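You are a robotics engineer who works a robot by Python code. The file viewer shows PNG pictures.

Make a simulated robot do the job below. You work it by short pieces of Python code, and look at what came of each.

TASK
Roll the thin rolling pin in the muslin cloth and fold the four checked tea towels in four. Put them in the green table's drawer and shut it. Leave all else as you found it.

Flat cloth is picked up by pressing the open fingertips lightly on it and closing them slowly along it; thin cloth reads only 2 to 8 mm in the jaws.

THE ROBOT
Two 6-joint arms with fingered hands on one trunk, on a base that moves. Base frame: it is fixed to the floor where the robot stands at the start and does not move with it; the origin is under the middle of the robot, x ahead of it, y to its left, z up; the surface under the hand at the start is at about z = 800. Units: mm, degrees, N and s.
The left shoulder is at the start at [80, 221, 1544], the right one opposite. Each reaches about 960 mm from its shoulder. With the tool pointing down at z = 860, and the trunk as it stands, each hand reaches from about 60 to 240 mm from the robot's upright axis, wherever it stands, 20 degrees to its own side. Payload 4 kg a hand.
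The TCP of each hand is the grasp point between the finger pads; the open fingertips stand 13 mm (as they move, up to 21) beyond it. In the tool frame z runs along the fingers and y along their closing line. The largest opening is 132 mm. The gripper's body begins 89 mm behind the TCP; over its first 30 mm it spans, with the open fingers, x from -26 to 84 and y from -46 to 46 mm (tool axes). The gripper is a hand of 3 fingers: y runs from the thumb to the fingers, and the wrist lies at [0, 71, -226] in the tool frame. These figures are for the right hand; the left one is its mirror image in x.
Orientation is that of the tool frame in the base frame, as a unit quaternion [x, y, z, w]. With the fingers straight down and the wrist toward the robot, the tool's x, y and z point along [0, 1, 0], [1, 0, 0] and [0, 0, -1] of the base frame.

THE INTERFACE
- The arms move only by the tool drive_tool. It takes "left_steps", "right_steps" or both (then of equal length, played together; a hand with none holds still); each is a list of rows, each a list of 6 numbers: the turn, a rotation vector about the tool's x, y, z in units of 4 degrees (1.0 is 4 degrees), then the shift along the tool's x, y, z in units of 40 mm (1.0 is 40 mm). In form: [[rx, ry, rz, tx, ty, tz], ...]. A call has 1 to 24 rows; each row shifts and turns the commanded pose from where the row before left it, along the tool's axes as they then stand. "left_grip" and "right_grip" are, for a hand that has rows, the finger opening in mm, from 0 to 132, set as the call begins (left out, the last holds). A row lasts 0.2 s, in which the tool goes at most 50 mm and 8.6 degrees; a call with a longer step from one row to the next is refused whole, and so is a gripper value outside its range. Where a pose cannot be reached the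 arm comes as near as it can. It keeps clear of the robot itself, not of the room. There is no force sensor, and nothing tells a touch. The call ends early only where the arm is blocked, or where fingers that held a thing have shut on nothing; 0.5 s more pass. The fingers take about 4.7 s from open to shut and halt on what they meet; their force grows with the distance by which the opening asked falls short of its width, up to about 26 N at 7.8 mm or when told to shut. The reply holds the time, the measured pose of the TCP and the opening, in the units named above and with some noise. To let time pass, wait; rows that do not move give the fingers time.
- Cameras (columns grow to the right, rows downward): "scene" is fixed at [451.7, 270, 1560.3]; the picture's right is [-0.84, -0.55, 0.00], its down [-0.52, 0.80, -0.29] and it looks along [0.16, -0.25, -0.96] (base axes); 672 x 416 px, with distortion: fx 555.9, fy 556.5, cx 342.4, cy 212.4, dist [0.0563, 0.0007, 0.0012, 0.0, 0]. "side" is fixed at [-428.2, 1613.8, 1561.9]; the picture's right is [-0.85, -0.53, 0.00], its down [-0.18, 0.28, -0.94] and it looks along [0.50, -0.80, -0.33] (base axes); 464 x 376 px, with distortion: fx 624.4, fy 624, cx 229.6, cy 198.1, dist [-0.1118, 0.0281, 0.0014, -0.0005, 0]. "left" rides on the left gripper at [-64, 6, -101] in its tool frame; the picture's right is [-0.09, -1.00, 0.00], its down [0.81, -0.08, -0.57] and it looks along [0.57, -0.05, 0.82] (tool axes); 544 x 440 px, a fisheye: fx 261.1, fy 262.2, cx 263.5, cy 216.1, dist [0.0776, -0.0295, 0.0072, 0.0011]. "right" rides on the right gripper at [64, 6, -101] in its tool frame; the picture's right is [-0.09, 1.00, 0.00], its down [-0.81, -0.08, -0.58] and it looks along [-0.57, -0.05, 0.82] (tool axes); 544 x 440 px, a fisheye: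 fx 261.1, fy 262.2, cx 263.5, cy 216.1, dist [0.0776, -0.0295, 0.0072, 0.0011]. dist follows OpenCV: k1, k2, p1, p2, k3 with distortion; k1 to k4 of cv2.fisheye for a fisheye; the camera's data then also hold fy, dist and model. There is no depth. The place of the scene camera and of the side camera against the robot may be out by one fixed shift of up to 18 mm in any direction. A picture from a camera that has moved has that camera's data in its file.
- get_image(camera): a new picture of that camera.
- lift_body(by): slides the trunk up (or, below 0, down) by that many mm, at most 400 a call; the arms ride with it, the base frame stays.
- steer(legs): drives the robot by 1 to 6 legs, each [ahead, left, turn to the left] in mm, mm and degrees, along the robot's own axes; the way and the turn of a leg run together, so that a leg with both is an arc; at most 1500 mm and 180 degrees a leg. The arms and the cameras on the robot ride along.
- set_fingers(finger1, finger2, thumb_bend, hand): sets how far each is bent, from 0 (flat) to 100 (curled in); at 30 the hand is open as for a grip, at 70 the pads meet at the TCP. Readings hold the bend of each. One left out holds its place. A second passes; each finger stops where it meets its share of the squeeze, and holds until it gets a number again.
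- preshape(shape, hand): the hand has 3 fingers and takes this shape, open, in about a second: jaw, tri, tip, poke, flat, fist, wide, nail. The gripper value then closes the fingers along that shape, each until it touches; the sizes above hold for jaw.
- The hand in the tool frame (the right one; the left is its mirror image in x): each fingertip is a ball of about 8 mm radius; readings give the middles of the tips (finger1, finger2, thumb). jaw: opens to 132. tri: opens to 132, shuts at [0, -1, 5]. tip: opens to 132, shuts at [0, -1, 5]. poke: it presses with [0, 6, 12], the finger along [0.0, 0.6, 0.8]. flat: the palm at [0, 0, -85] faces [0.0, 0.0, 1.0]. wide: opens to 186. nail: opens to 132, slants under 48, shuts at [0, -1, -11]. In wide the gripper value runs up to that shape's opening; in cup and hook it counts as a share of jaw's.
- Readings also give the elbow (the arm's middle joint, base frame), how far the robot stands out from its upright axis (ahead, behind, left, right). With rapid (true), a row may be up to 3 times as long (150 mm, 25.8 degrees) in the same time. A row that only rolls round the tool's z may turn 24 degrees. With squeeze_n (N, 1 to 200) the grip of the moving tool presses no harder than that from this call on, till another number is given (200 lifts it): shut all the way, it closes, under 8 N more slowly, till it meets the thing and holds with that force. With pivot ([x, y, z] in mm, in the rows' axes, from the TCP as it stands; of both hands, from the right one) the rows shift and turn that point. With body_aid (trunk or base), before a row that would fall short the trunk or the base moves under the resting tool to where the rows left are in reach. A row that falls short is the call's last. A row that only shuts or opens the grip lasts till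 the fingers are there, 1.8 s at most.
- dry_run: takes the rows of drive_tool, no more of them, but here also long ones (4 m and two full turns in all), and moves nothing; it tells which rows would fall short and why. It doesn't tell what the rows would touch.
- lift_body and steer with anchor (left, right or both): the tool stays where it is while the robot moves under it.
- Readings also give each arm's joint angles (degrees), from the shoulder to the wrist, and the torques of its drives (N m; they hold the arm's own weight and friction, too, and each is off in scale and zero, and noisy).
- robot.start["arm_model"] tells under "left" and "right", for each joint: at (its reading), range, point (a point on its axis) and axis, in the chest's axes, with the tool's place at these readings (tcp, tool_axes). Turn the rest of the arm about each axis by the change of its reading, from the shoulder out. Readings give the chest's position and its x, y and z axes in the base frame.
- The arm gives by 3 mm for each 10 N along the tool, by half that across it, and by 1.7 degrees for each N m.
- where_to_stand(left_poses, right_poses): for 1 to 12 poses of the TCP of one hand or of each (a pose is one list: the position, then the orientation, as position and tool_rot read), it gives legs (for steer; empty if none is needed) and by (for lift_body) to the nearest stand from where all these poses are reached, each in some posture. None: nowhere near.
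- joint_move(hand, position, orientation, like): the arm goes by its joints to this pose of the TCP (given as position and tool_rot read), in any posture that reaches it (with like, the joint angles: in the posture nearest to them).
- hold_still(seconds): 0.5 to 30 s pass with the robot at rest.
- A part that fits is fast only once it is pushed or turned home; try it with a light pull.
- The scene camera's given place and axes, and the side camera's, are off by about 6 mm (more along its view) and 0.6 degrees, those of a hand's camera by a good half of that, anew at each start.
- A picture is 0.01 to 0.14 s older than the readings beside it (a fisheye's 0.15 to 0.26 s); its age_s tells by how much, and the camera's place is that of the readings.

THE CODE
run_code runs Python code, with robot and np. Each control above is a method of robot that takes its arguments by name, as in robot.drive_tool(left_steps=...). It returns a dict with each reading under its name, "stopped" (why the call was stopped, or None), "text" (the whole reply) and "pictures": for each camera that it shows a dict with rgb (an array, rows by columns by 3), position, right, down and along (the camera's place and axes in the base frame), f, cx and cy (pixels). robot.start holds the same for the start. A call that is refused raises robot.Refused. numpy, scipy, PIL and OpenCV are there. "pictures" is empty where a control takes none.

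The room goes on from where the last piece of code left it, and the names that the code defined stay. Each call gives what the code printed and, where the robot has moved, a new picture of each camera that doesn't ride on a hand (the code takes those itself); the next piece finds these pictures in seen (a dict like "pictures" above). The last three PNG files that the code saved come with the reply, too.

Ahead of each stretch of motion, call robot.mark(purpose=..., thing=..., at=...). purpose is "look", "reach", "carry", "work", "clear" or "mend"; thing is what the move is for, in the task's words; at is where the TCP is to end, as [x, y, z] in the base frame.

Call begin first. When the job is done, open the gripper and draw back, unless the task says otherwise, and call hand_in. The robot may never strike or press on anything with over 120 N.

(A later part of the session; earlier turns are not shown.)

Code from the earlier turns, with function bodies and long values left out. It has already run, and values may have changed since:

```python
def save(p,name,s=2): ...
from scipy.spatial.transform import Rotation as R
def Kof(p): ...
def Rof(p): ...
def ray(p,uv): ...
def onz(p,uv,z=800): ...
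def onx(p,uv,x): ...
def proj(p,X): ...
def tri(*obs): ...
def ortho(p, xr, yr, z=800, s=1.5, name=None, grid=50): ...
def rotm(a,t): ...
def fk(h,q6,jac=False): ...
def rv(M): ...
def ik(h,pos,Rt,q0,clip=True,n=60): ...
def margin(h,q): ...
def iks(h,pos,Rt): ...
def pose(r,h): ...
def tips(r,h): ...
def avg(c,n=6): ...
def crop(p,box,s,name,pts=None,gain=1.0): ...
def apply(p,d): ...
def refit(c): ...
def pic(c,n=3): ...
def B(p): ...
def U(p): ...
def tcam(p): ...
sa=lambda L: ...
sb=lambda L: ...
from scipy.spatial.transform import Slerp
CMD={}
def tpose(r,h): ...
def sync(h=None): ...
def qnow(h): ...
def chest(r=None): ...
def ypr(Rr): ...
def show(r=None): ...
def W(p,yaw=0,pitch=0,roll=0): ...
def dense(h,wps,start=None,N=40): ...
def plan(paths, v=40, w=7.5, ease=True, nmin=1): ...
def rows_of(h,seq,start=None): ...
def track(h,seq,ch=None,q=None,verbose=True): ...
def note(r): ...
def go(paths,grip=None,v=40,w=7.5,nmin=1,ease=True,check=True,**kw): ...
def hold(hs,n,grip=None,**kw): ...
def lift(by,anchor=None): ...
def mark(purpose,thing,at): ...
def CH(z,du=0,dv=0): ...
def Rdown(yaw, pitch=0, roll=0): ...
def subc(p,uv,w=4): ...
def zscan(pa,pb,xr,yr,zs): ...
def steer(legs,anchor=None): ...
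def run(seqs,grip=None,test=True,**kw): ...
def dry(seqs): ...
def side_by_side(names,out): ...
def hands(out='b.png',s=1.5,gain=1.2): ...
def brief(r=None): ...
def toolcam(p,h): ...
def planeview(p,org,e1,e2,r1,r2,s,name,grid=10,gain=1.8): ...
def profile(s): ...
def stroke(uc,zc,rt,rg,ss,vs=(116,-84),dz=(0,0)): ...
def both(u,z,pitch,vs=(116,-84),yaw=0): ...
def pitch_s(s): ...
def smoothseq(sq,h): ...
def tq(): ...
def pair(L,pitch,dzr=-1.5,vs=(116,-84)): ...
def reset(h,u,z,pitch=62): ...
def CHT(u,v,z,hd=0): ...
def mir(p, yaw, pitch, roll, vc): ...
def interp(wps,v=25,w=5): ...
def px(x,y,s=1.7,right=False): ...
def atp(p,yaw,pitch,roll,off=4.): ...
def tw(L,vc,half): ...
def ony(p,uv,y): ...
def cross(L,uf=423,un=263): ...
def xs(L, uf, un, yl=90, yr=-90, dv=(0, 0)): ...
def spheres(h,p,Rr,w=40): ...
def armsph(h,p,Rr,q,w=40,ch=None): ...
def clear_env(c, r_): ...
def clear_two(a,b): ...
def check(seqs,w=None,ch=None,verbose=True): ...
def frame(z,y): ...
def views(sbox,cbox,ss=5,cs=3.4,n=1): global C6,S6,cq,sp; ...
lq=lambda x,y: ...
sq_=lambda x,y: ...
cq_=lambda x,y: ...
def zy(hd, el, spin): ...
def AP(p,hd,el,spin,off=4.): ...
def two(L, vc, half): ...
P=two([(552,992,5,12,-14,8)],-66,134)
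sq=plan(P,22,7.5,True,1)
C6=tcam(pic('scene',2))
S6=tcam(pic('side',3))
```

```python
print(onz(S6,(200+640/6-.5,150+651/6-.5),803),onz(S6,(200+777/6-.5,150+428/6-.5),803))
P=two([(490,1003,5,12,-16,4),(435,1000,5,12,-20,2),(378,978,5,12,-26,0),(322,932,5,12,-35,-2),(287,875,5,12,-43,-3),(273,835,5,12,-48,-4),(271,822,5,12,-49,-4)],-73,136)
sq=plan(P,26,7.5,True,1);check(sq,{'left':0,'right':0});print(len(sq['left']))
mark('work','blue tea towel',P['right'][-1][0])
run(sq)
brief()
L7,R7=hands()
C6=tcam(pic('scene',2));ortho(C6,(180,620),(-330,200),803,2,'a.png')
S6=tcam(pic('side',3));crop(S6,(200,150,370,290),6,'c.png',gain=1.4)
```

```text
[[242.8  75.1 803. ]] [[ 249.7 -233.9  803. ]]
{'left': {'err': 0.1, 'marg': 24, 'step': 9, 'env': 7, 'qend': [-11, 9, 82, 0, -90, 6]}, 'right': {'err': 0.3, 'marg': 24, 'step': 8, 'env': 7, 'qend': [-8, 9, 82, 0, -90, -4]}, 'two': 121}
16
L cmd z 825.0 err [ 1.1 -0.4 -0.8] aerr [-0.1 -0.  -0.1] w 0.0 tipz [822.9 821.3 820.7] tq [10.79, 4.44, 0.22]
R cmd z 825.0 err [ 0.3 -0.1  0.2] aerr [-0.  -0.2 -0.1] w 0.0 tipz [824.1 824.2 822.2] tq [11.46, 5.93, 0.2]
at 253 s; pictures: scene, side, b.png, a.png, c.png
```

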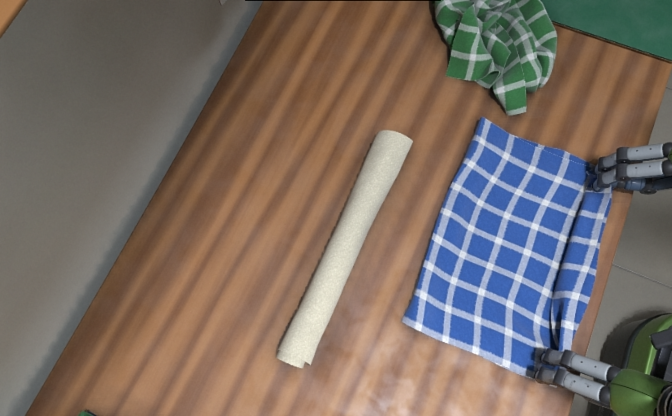

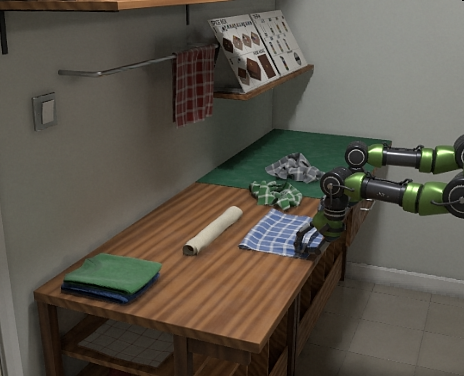

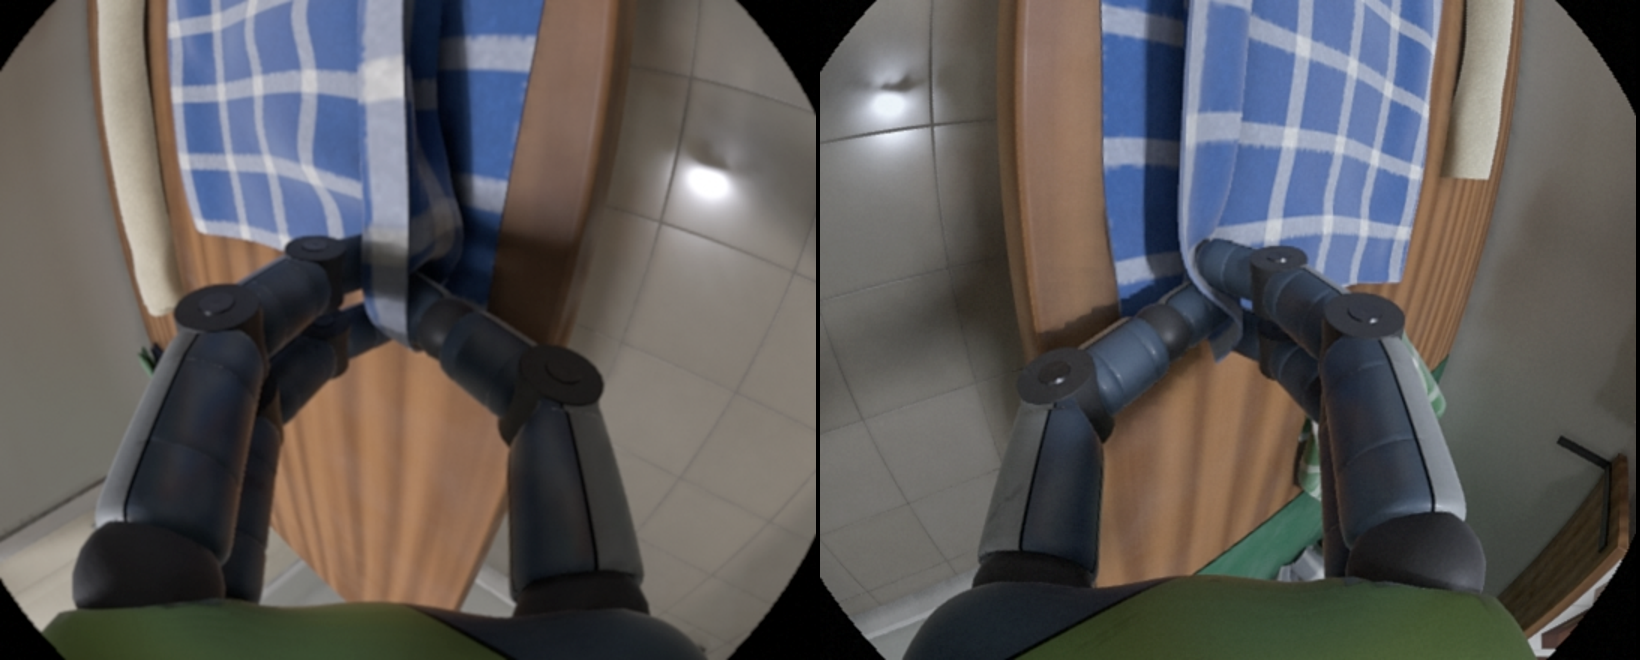

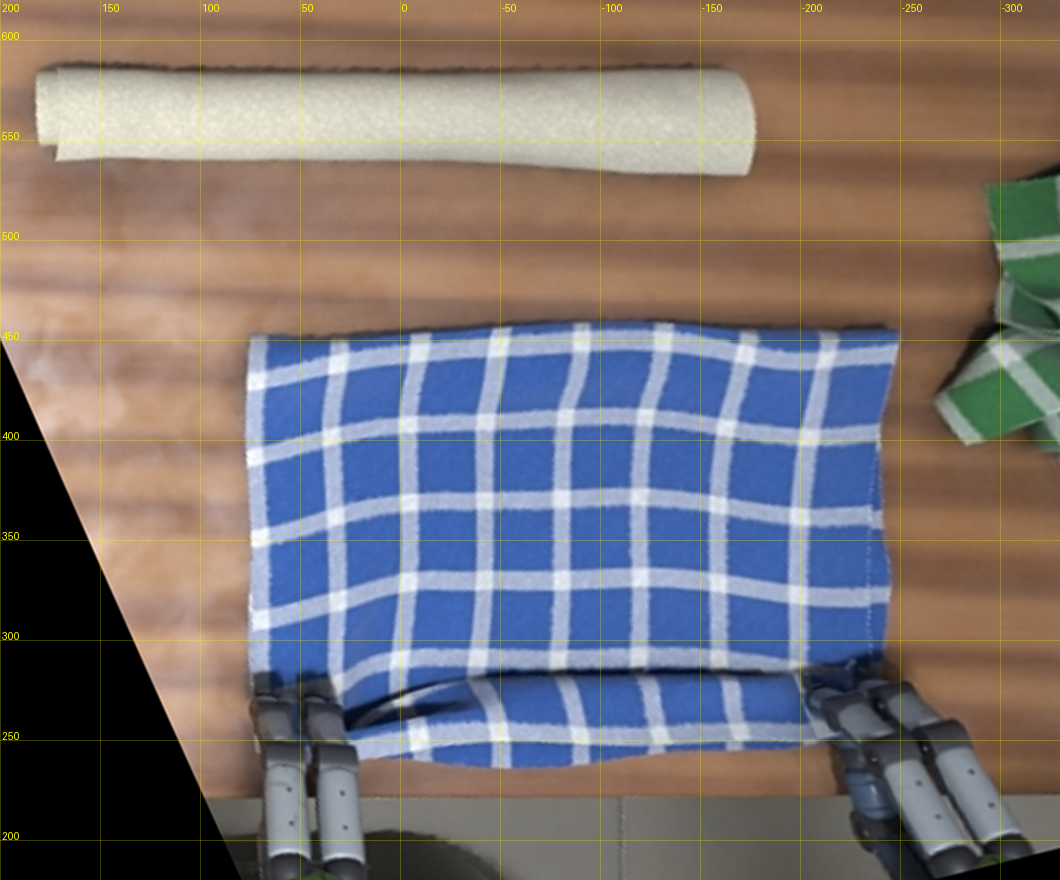

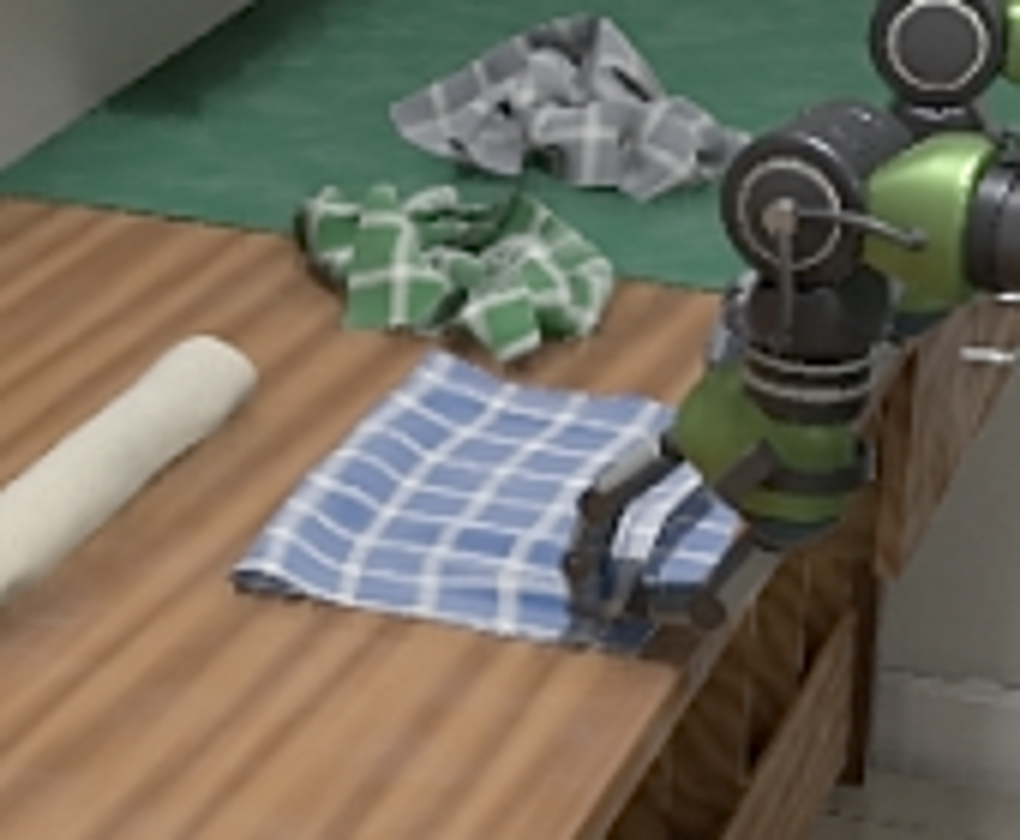

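```python
P=two([(312,900,5,12,-38,-2),(392,968,5,12,-25,0),(478,990,5,12,-17,3),(508,976,5,12,-17,4),(472,962,5,12,-20,3),(406,946,5,12,-26,1),(358,915,5,12,-33,-1),(316,874,5,12,-41,-3),(288,842,5,12,-46,-4),(270,822,5,12,-49,-4)],-74,136)
sq=plan(P,28,7.5,True,1);check(sq,{'left':0,'right':0});print(len(sq['left']))
mark('mend','blue tea towel',P['right'][-1][0])
run(sq)
brief()
L7,R7=hands()
C6=tcam(pic('scene',2));ortho(C6,(180,620),(-330,200),803,2,'a.png')
S6=tcam(pic('side',3));crop(S6,(200,150,370,290),6,'c.png',gain=1.4)
```

```text
{'left': {'err': 0.3, 'marg': 25, 'step': 10, 'env': 7, 'qend': [-11, 9, 82, 0, -90, 6]}, 'right': {'err': 0.3, 'marg': 25, 'step': 9, 'env': 7, 'qend': [-7, 9, 82, 0, -90, -4]}, 'two': 121}
24
L cmd z 825.0 err [ 1.2  0.4 -1.4] aerr [ 0. -0. -0.] w 0.0 tipz [822.3 820.7 820.1] tq [11.71, 5.2, -0.02]
R cmd z 825.0 err [ 0.4  0.1 -0.5] aerr [ 0.1 -0.1 -0.3] w 0.0 tipz [823.4 823.4 821.5] tq [12.37, 6.31, 0.29]
at 258 s; pictures: scene, side, b.png, a.png, c.png
```

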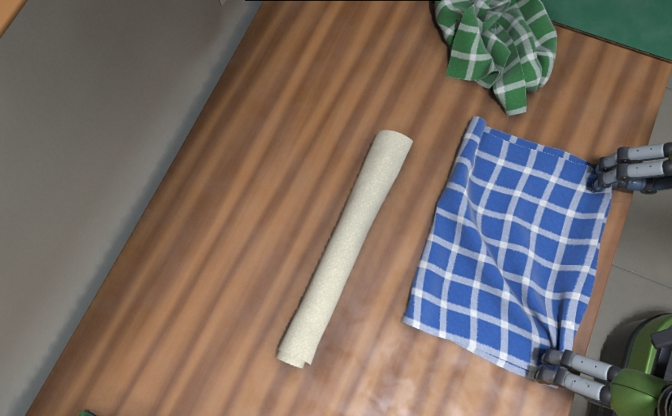

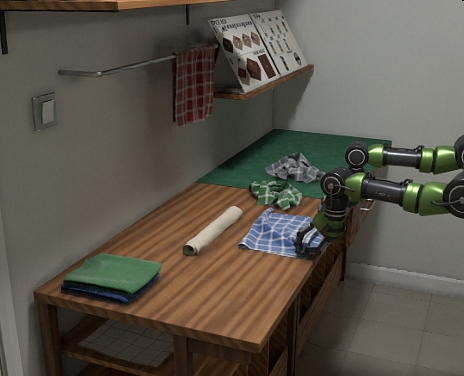

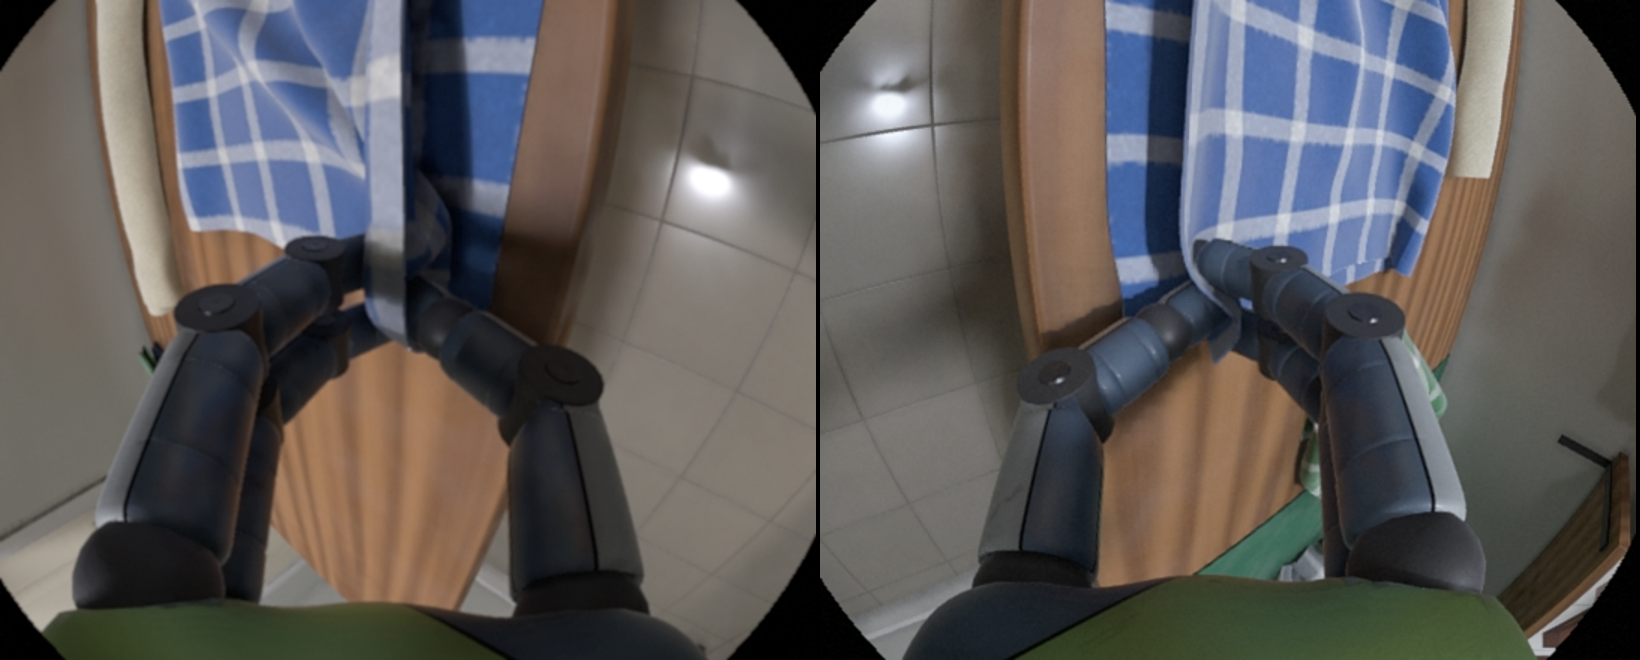

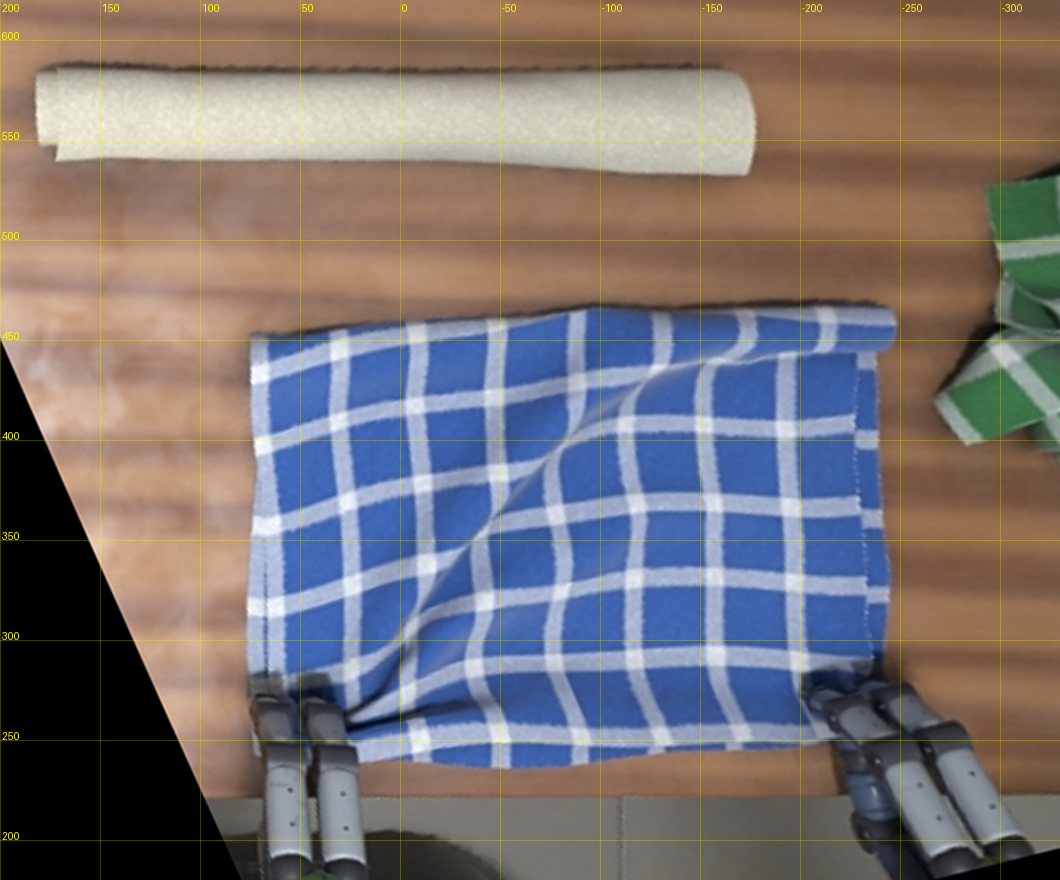

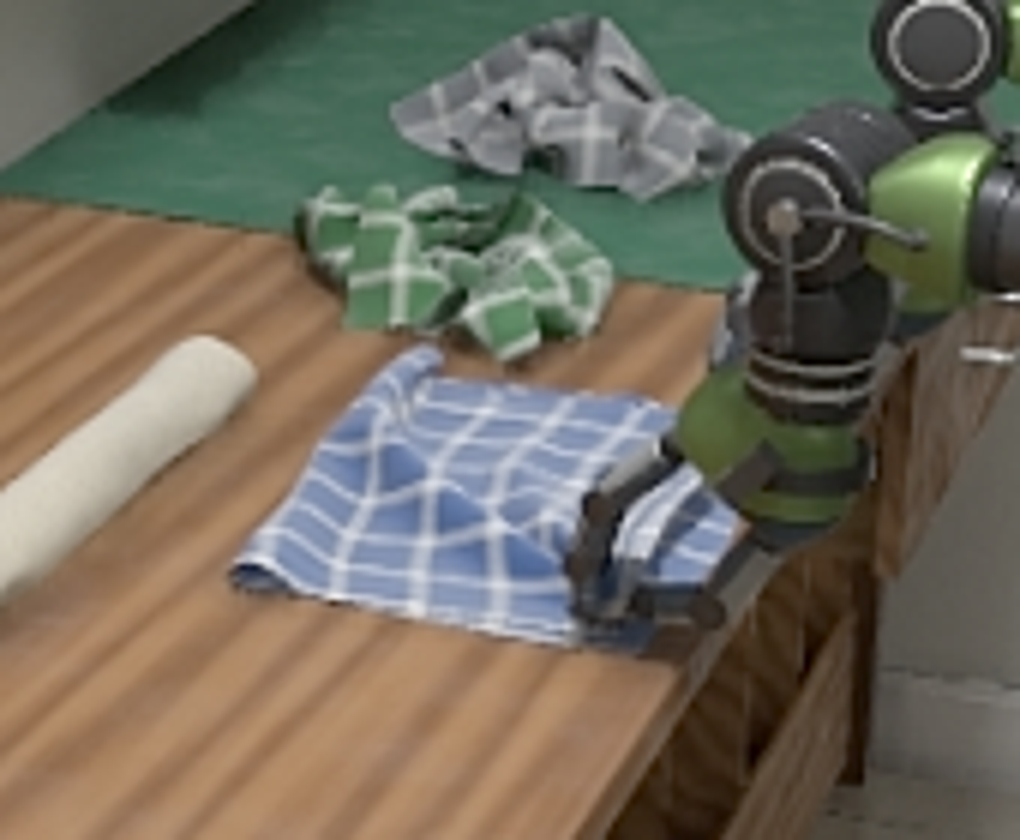

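```python
P=two([(288,877,5,12,-43,6),(334,942,5,12,-34,8),(322,932,5,12,-35,8),(287,875,5,12,-43,8),(273,835,5,12,-48,8),(271,822,5,12,-49,8)],-73,137)
sq=plan(P,24,7.5,True,1);check(sq,{'left':0,'right':0});print(len(sq['left']))
mark('mend','blue tea towel',P['right'][-1][0])
run(sq)
brief()
C6=tcam(pic('scene',2));ortho(C6,(180,620),(-330,200),803,2,'a.png')
```

```text
{'left': {'err': 0.2, 'marg': 24, 'step': 3, 'env': 7, 'qend': [-11, 11, 79, 0, -89, 5]}, 'right': {'err': 0.2, 'marg': 24, 'step': 3, 'env': 7, 'qend': [-7, 9, 82, 0, -90, -4]}, 'two': 122}
13
L cmd z 825.0 err [ 1.2  0.4 -1.4] aerr [ 0.2 -0.   0.1] w 0.0 tipz [822.3 822.2 820.1] tq [10.99, 4.39, 0.26]
R cmd z 825.0 err [0.4 0.2 0.2] aerr [ 0.1  0.  -0.3] w 0.0 tipz [824.1 824.1 822.2] tq [12.79, 6.54, 0.41]
at 261 s; pictures: scene, side, a.png
```

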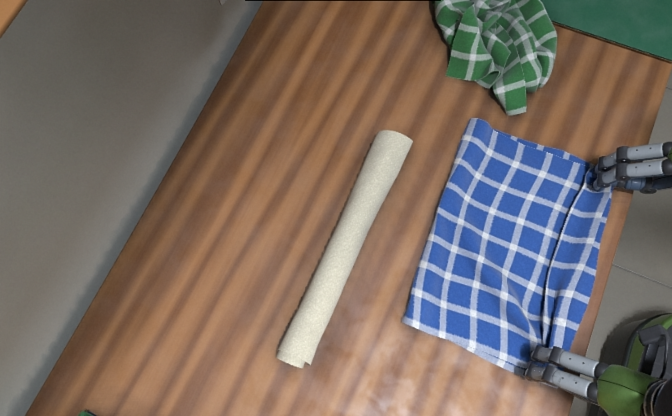

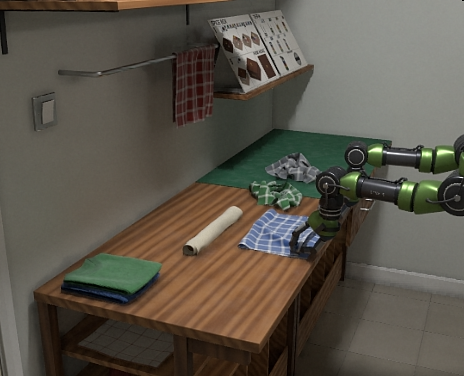

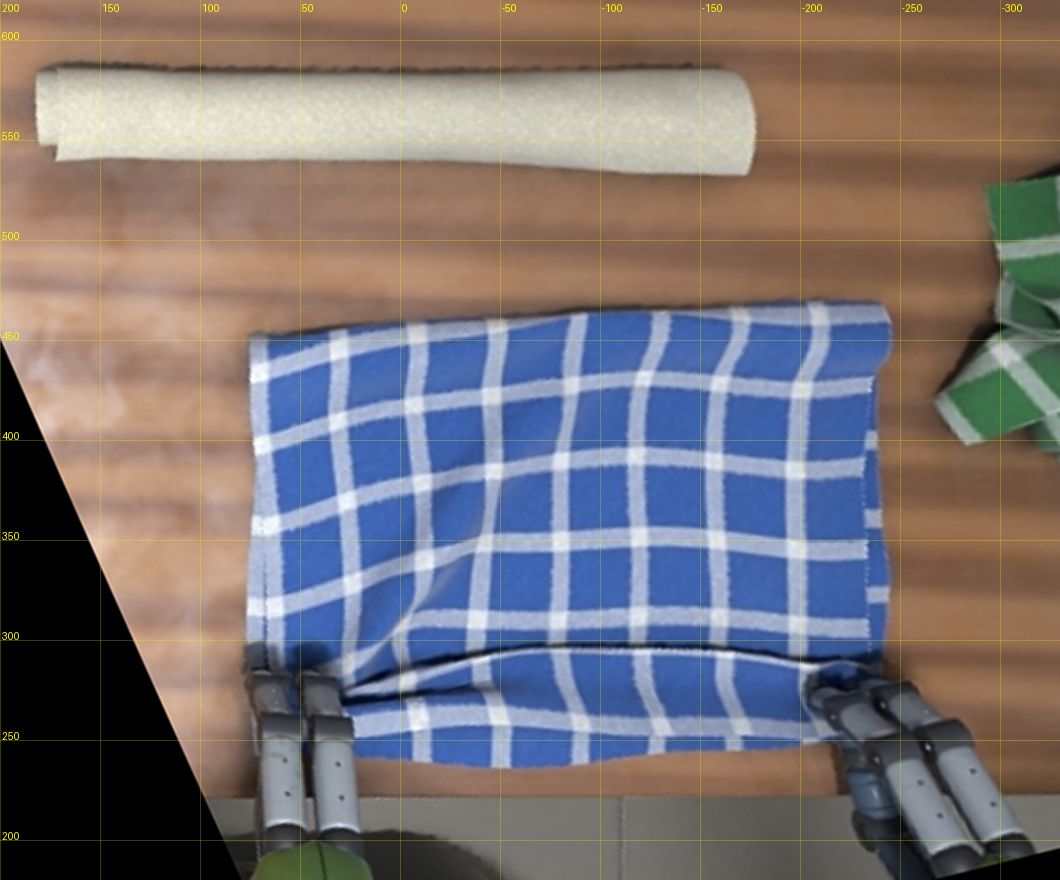

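```python
Rr_=[(312,900,-38),(392,968,-25),(478,990,-17),(508,978,-17),(472,966,-20),(404,950,-26),(355,919,-33),(313,877,-41),(286,843,-46),(268,822,-49)]
Ll_=[(325,892),(400,950),(480,966),(506,953),(470,940),(413,926),(372,900),(337,866),(313,840),(299,822)]
P={'right':[AP((u,-210,z),12,e,0) for u,z,e in Rr_],'left':[AP((u,64,z),0,r[2],0) for (u,z),r in zip(Ll_,Rr_)]}
sq=plan(P,28,7.5,True,1);check(sq,{'left':0,'right':0});print(len(sq['left']))
mark('mend','blue tea towel',P['right'][-1][0])
run(sq)
brief()
L7,R7=hands()
C6=tcam(pic('scene',2));ortho(C6,(180,620),(-330,200),803,2,'a.png')
```

```text
{'left': {'err': 0.3, 'marg': 26, 'step': 9, 'env': 7, 'qend': [-11, 14, 75, 0, -88, 11]}, 'right': {'err': 0.2, 'marg': 25, 'step': 9, 'env': 7, 'qend': [-7, 8, 82, 0, -90, -4]}, 'two': 123}
24
L cmd z 825.0 err [ 0.8  0.3 -0.9] aerr [ 0.  -0.  -0.1] w 0.0 tipz [822.8 821.6 820.6] tq [12.43, 5.03, 0.09]
R cmd z 825.0 err [0.6 0.6 0.2] aerr [ 0.1 -0.2 -0. ] w 0.0 tipz [824.1 824.1 822.2] tq [11.3, 6.87, 0.12]
at 267 s; pictures: scene, side, b.png, a.png
```

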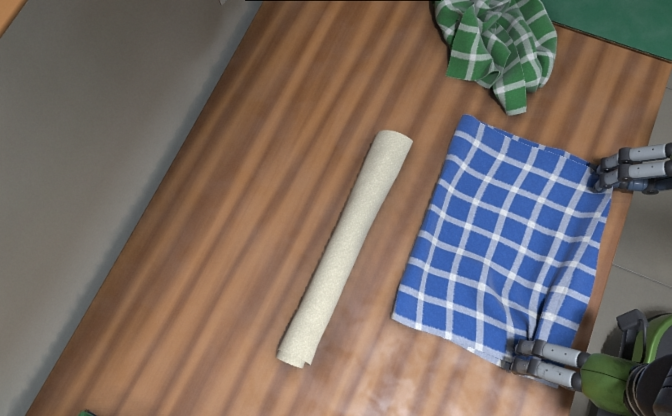

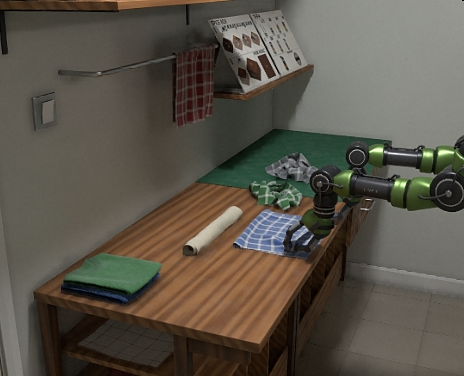

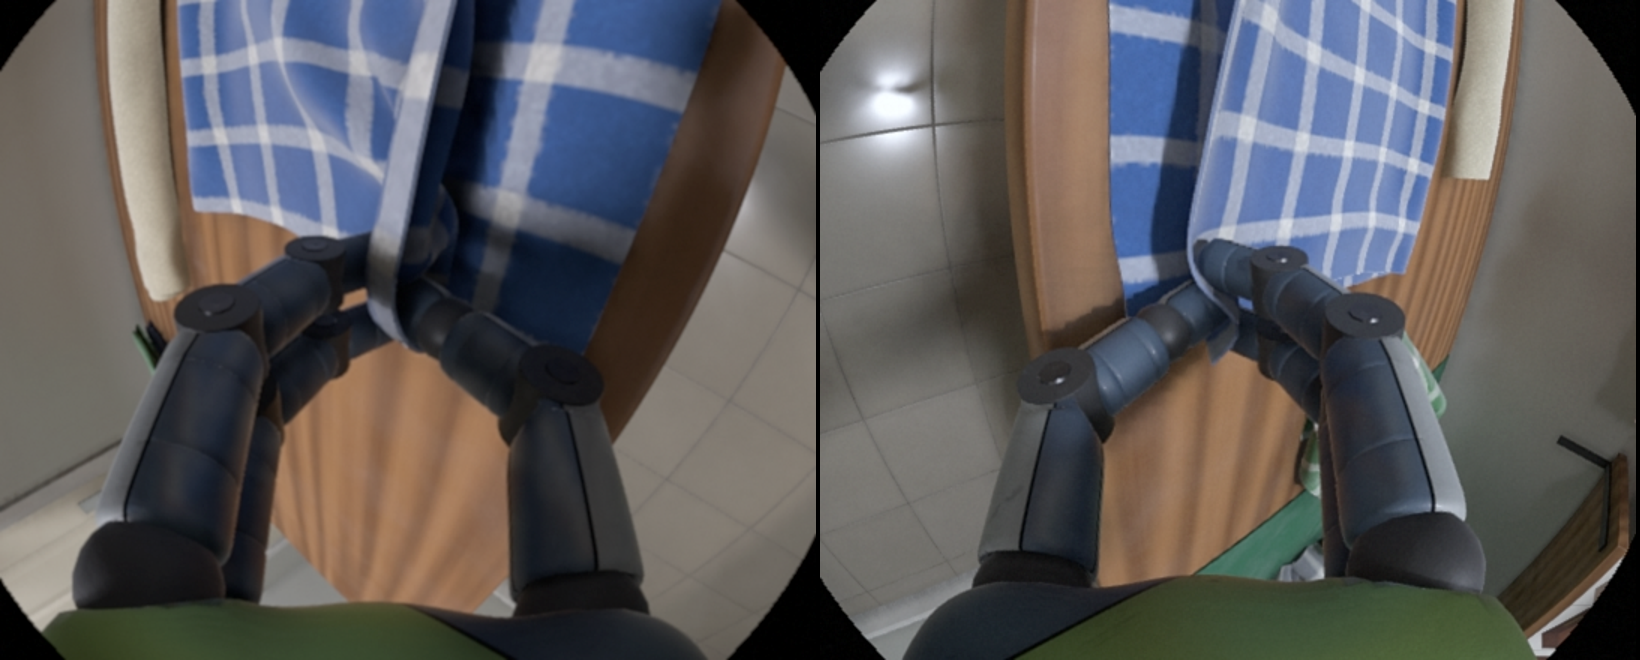

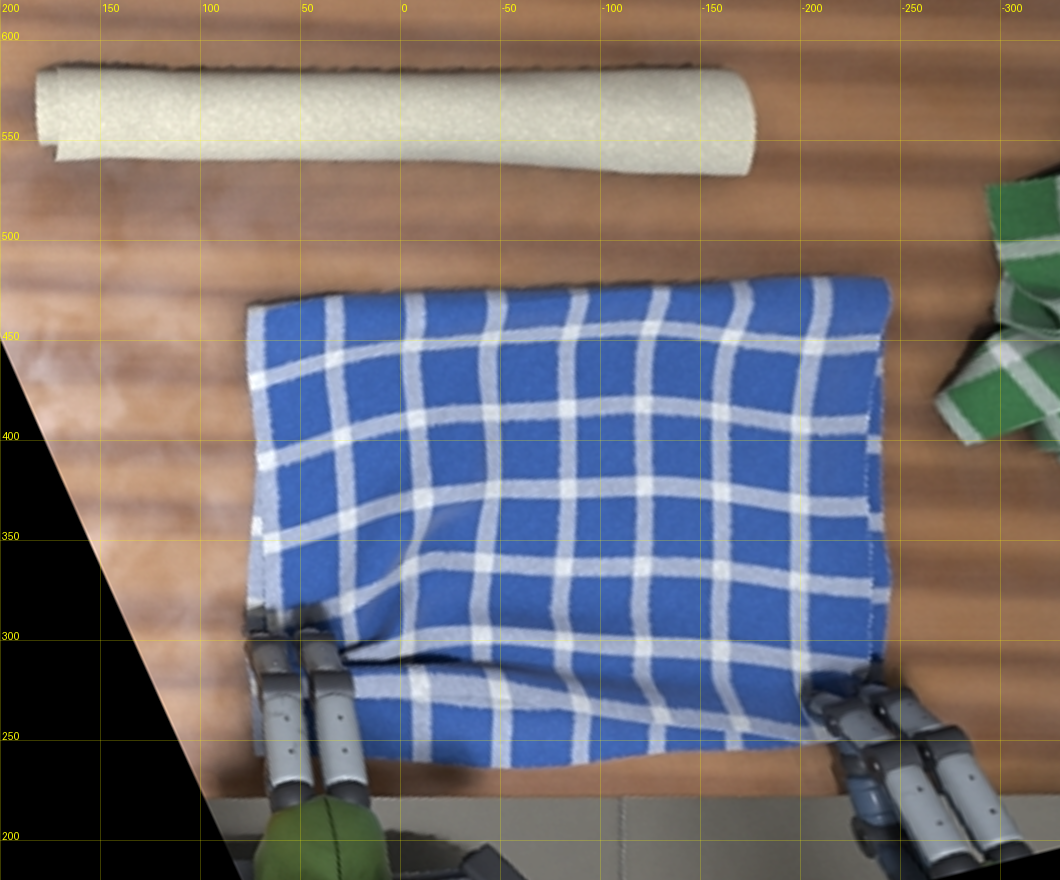

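```python
P={h:[(CMD[h][0]+[-25,0,2],CMD[h][1]),(CMD[h][0]+[-75 if h=='left' else -55,0,14],CMD[h][1]),(CMD[h][0]+[-115 if h=='left' else -85,0,60],CMD[h][1])] for h in('left','right')}
sq=plan(P,20,7.5,True,1)
sq={h:[CMD[h]]*3+sq[h] for h in sq};check(sq,{'left':22,'right':22})
mark('clear','blue tea towel',P['right'][-1][0])
run(sq,{'left':22,'right':22})
C6=tcam(pic('scene',2));ortho(C6,(180,620),(-330,200),805,2,'a.png')
S6=tcam(pic('side',3));crop(S6,(200,150,370,290),6,'c.png',gain=1.4)
```

```text
{'left': {'err': 0.2, 'marg': 13, 'step': 4, 'env': 0, 'qend': [-15, -3, 106, 0, -102, 14]}, 'right': {'err': 0.3, 'marg': 13, 'step': 4, 'env': 0, 'qend': [-9, -4, 107, 0, -102, -2]}, 'two': 118}
at 271 s; pictures: scene, side, a.png, c.png
```

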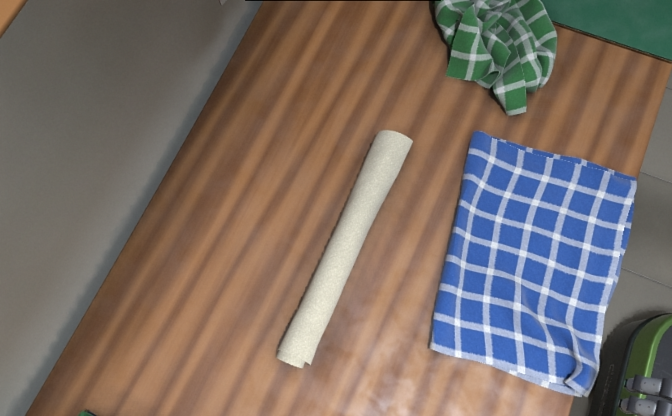

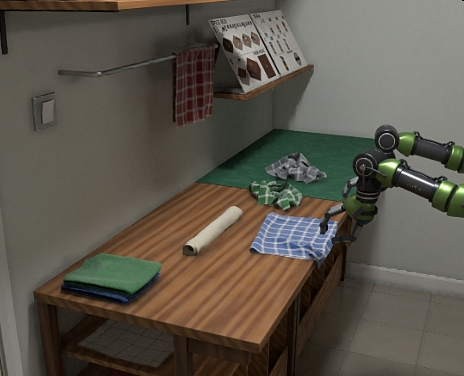

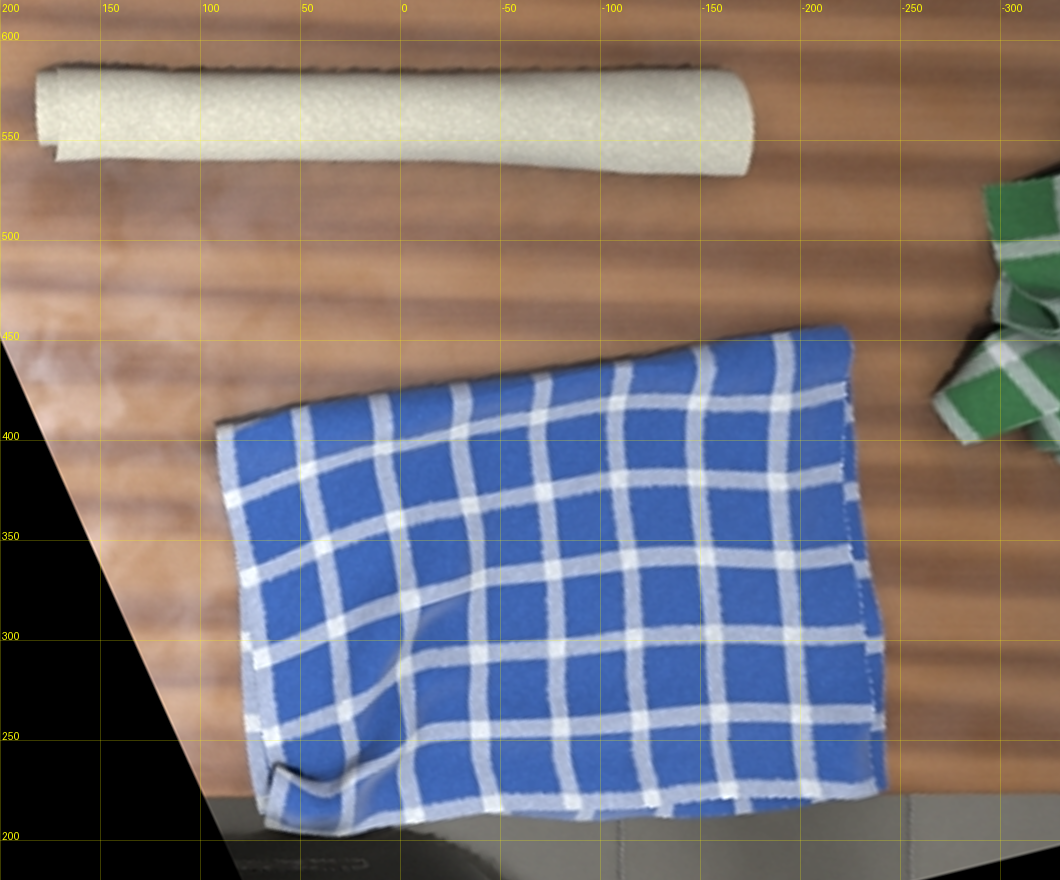

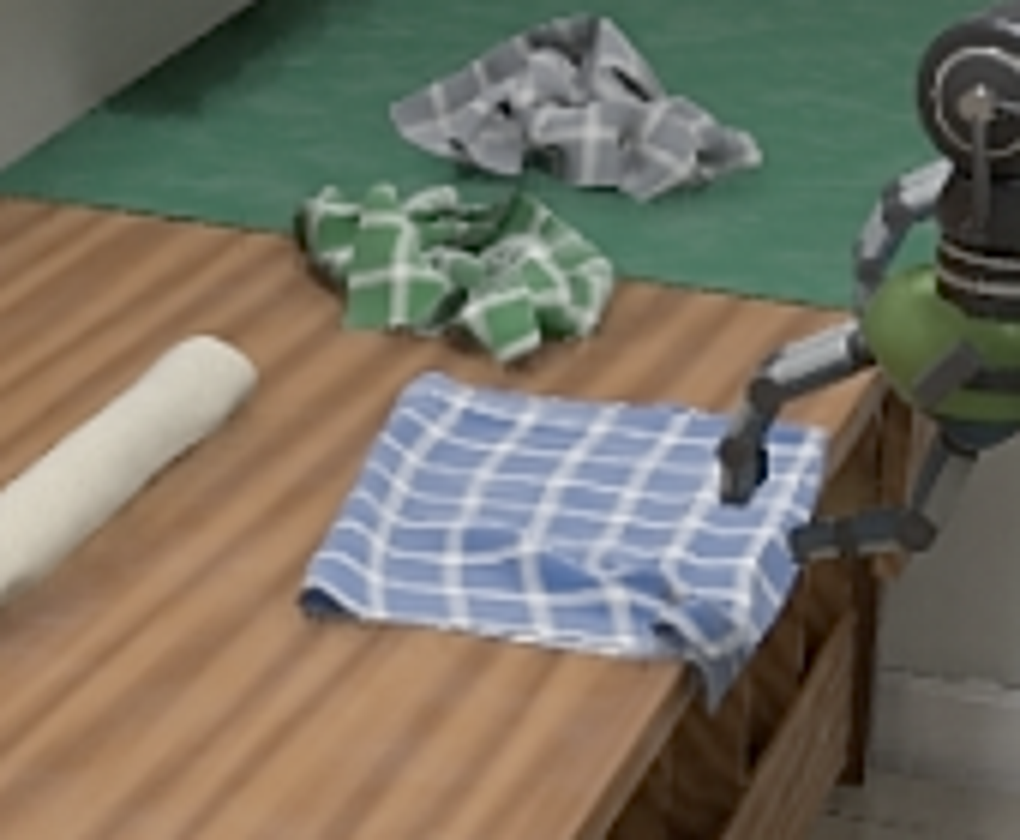

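```python
def midp(far,near,z,rl=6,pitch=1.5):
    d=np.array(far,float)-near;hd=np.degrees(np.arctan2(d[1],d[0]))
    return {'left':W((*far,z),hd-90,pitch,-rl),'right':W((*near,z),hd-90,pitch,rl)}
G=midp((408,-68),(241,-81),813)
def evalp(G,ch,w=45):
    o={};S={}
    for h in G:
        cp,cR=ch;qs=iks(h,cR.T@(G[h][0]-cp),cR.T@G[h][1])
        if not qs:return None
        q=min(qs,key=lambda q:np.abs(q-qnow(h)).sum());o[h]=(round(margin(h,q)),q.round().astype(int).tolist());S[h]=armsph(h,*G[h],q,w,ch)
    o['two']=round(float(clear_two(S['left'],S['right'])));return o
for u,v,z,hd in [(-130,-67,1380,0),(-130,-150,1380,0),(-100,-67,1440,0),(-150,-67,1440,-20),(-150,30,1440,-20),(-120,30,1440,-20),(-150,60,1440,-35),(-120,120,1440,-35),(-180,-67,1380,-20)]:
    print((u,v,z,hd),evalp(G,CHT(u,v,z,hd)))
```

```text
(-130, -67, 1380, 0) {'left': (0, [-30, 30, 59, -31, -115, -65]), 'right': (33, [-27, -11, 113, 33, -82, 112]), 'two': 14}
(-130, -150, 1380, 0) {'left': (1, [-22, 23, 71, -35, -114, -74]), 'right': (39, [-39, -4, 106, 29, -76, 122]), 'two': -11}
(-100, -67, 1440, 0) {'left': (6, [-32, 27, 54, -29, -109, -59]), 'right': (41, [-30, -15, 106, 34, -71, 108]), 'two': 18}
(-150, -67, 1440, -20) {'left': (4, [-9, 20, 66, -30, -111, -63]), 'right': (39, [-42, 4, 88, 36, -76, 101]), 'two': 14}
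(-150, 30, 1440, -20) {'left': (6, [-18, 31, 48, -25, -109, -52]), 'right': (31, [-29, -1, 92, 38, -84, 91]), 'two': 18}
(-120, 30, 1440, -20) {'left': (2, [-20, 26, 57, -25, -113, -51]), 'right': (31, [-29, -5, 97, 38, -84, 91]), 'two': 18}
(-150, 60, 1440, -35) {'left': (0, [-5, 22, 63, -25, -115, -53]), 'right': (28, [-37, 8, 82, 39, -87, 85]), 'two': 18}
(-120, 120, 1440, -35) None
(-180, -67, 1380, -20) None
at 271 s; pictures: none, as the robot has not moved
```

```python
mark('reach','blue tea towel',(241,-81,813))
steer([[238,-5,0]])
Gh=midp((407,-68),(242,-81),845,pitch=4)
P={'left':[W((425,30,895),-30,30,0),W((420,-40,880),-65,14,-4),Gh['left']],'right':[W((330,-185,895),-20,28,0),W((255,-125,880),-62,12,4),Gh['right']]}
sq=plan(P,36,8,True,1);check(sq,{'left':45,'right':45});print(len(sq['left']))
show()
```

```text
{'left': {'err': 29.3, 'marg': 0, 'step': 7, 'env': 29, 'qend': [-31, 24, 66, -28, -114, -63]}, 'right': {'err': 3.9, 'marg': 0, 'step': 11, 'env': 29, 'qend': [-32, -14, 112, 30, -76, 114]}, 'two': 14}
15
L pos [421.6  60.3 883. ] err [0. 0. 0.] aerr [0. 0. 0.] w 22.4 q [ -15.   -4.  106.   -0. -102.   14.] tips [[-12.5, 18.9, 5.2], [11.8, 19.5, 5.8], [0.3, -19.8, 4.3]]
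R pos [ 420.9 -215.   883.4] err [0. 0. 0.] aerr [0. 0. 0.] w 22.3 q [  -9.   -5.  107.    0. -102.   -2.] tips [[12.3, 19.1, 5.4], [-12.1, 20.1, 5.8], [0.2, -20.1, 3.9]]
t 273.3 chest [ -95.4  -72.  1440.1] base [-86.6, -86.8, 9.9] stopped None
at 273 s; pictures: scene, side
```

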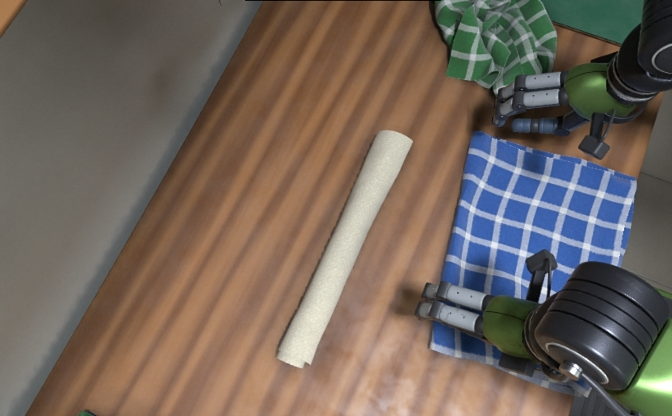

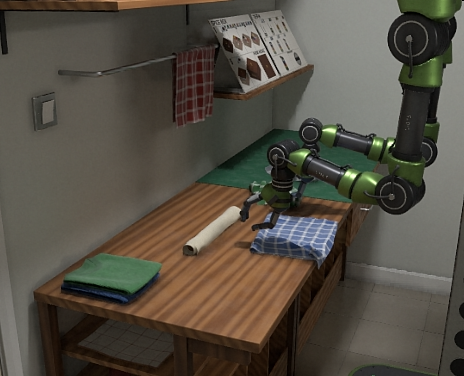

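```python
cp0,cR0=chest()
def tr2(P,dz=0,w=45,q0=None,start=None,dxy=(0,0)):
    ch=(cp0+[dxy[0],dxy[1],dz],cR0);o={};S={}
    for h in P:
        st=start[h] if start else (CMD[h][0]+[0,0,dz],CMD[h][1])
        wp=[st]+P[h];sq=[]
        for a,b in zip(wp[:-1],wp[1:]):
            sl=Slerp([0,1],R.from_matrix([a[1],b[1]]));sq+=[(a[0]+(b[0]-a[0])*t,sl(t).as_matrix()) for t in np.linspace(0,1,7)[1:]]
        Qs,E,_=track(h,sq,ch,q=None if q0 is None else q0[h],verbose=False);o[h]=(round(E.max(),1),[round(margin(h,q)) for q in Qs[2::3]],Qs[-1].round().astype(int).tolist())
        S[h]=[armsph(h,*p,q,w,ch) for p,q in zip(sq,Qs)]
    o['two']=[round(float(clear_two(a,b))) for a,b in zip(S['left'],S['right'])][2::3]
    return o
G=midp((407,-68),(242,-81),813);Gh=midp((407,-68),(242,-81),838,pitch=6)
P={'left':[W((425,30,880),-35,36,0),W((420,-40,865),-68,20,-4),Gh['left'],G['left']],'right':[W((345,-190,880),-25,36,0),W((260,-130,865),-64,16,4),Gh['right'],G['right']]}
for dz in (0,30,60):print(dz,tr2(P,dz))
```

```text
0 {'left': (np.float64(0.1), [11, 9, 4, 1, 2, 3, 5, 6], [-32, 27, 56, -29, -109, -59]), 'right': (np.float64(0.1), [11, 9, 11, 18, 28, 37, 39, 41], [-31, -15, 106, 34, -71, 109]), 'two': [92, 76, 43, 32, 19, 12, 16, 16]}
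30 {'left': (np.float64(0.2), [13, 14, 8, 6, 7, 8, 10, 12], [-32, 29, 47, -28, -103, -56]), 'right': (np.float64(0.3), [14, 14, 16, 23, 33, 42, 44, 46], [-31, -14, 101, 35, -67, 106]), 'two': [92, 76, 43, 32, 19, 16, 16, 16]}
60 {'left': (np.float64(0.3), [16, 19, 13, 11, 12, 14, 16, 19], [-32, 33, 35, -27, -96, -52]), 'right': (np.float64(0.3), [16, 19, 21, 27, 37, 47, 50, 52], [-31, -13, 95, 36, -63, 103]), 'two': [92, 76, 43, 32, 19, 16, 16, 16]}
at 273 s; pictures: none, as the robot has not moved
```

```python
def pair(c,z,hd,sep,pitch,rl):
    # hd: heading of tool y (across the spine); left hand lies at hd+90
    d=np.array([np.cos(np.radians(hd+90)),np.sin(np.radians(hd+90))])*sep/2;c=np.array(c,float)
    return {'left':atp((*(c+d),z),hd,pitch,-rl),'right':atp((*(c-d),z),hd,pitch,rl)}
def pairs(L,sep):
    X=[pair((u,v),z,hd,sep,p,rl) for u,v,z,hd,p,rl in L];return {h:[x[h] for x in X] for h in('left','right')}
o=tr2(P,0);q0={h:np.array(o[h][2],float) for h in G}
Lr=[(324.5,-74.5,845,-85.5,10,6),(330,-74,925,-78,30,8),(365,-73,985,-45,48,9),(410,-72,990,0,60,9)]
print(tr2(pairs(Lr,165),0,0,q0,G))
```

```text
{'left': (np.float64(17.2), [4, 3, 0, 0, 0, 1, 12, 22], [-21, -12, 125, 0, -92, 14]), 'right': (np.float64(0.2), [38, 36, 25, 14, 8, 4, 14, 22], [-21, -12, 125, 0, -92, 14]), 'two': [13, 6, 8, 13, 20, 28, 16, 28]}
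at 273 s; pictures: none, as the robot has not moved
```

```python
Lr=[(324.5,-74.5,845,-85.5,14,6),(330,-74,915,-80,42,9),(365,-73,985,-50,66,10),(410,-72,990,0,66,10)]
print(tr2(pairs(Lr,165),0,0,q0,G))
Lr=[(324.5,-74.5,845,-85.5,14,6),(335,-64,915,-75,42,9),(375,-60,980,-40,62,10),(420,-72,985,0,62,10)]
print(tr2(pairs(Lr,165),0,0,q0,G))
# with the trunk doing the lift
st={h:(G[h][0]+[0,0,140],G[h][1]) for h in G}
Lr=[(335,-70,985,-70,25,8),(365,-70,990,-40,42,10),(400,-72,990,0,52,10)]
print(tr2(pairs(Lr,165),140,0,q0,st))
```

```text
{'left': (np.float64(0.3), [5, 4, 4, 5, 10, 18, 26, 22], [-21, -15, 125, -2, -83, 13]), 'right': (np.float64(0.1), [38, 35, 23, 11, 7, 8, 23, 22], [-21, -16, 125, -2, -83, 13]), 'two': [11, 1, -2, -14, 21, 32, 17, 32]}
{'left': (np.float64(0.3), [5, 4, 4, 5, 9, 17, 24, 24], [-20, -12, 123, 0, -88, 12]), 'right': (np.float64(0.0), [38, 35, 23, 12, 10, 13, 23, 24], [-20, -12, 123, 0, -88, 12]), 'two': [11, 1, 2, -2, 23, 32, 22, 32]}
{'left': (np.float64(0.0), [5, 6, 10, 16, 25, 35], [-19, -12, 105, 4, -80, 12]), 'right': (np.float64(0.0), [36, 27, 26, 27, 31, 35], [-19, -12, 105, 4, -80, 12]), 'two': [19, 24, 23, 32, 22, 32]}
at 273 s; pictures: none, as the robot has not moved
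```

```python
sq=plan({h:P[h][:3] for h in P},36,8,True,1);check(sq,{'left':45,'right':45});print(len(sq['left']))
mark('reach','blue tea towel',G['right'][0])
run(sq,{'left':45,'right':45})
L7,R7=hands()
brief()
```

```text
{'left': {'err': 0.3, 'marg': 1, 'step': 8, 'env': 21, 'qend': [-30, 23, 66, -27, -112, -63]}, 'right': {'err': 0.2, 'marg': 9, 'step': 11, 'env': 21, 'qend': [-34, -14, 110, 28, -76, 115]}, 'two': 12}
15
L cmd z 838.0 err [-1.5  0.2  1.1] aerr [ 0.  -0.3 -0. ] w 44.5 tipz [837.9 835.2 831.6] tq [16.02, 5.03, -0.3]
R cmd z 838.0 err [-1.7  0.6  0.2] aerr [-0.2 -0.2 -0.2] w 44.5 tipz [836.6 834.5 831.1] tq [4.56, 7.41, 0.58]
at 277 s; pictures: scene, side, b.png
```

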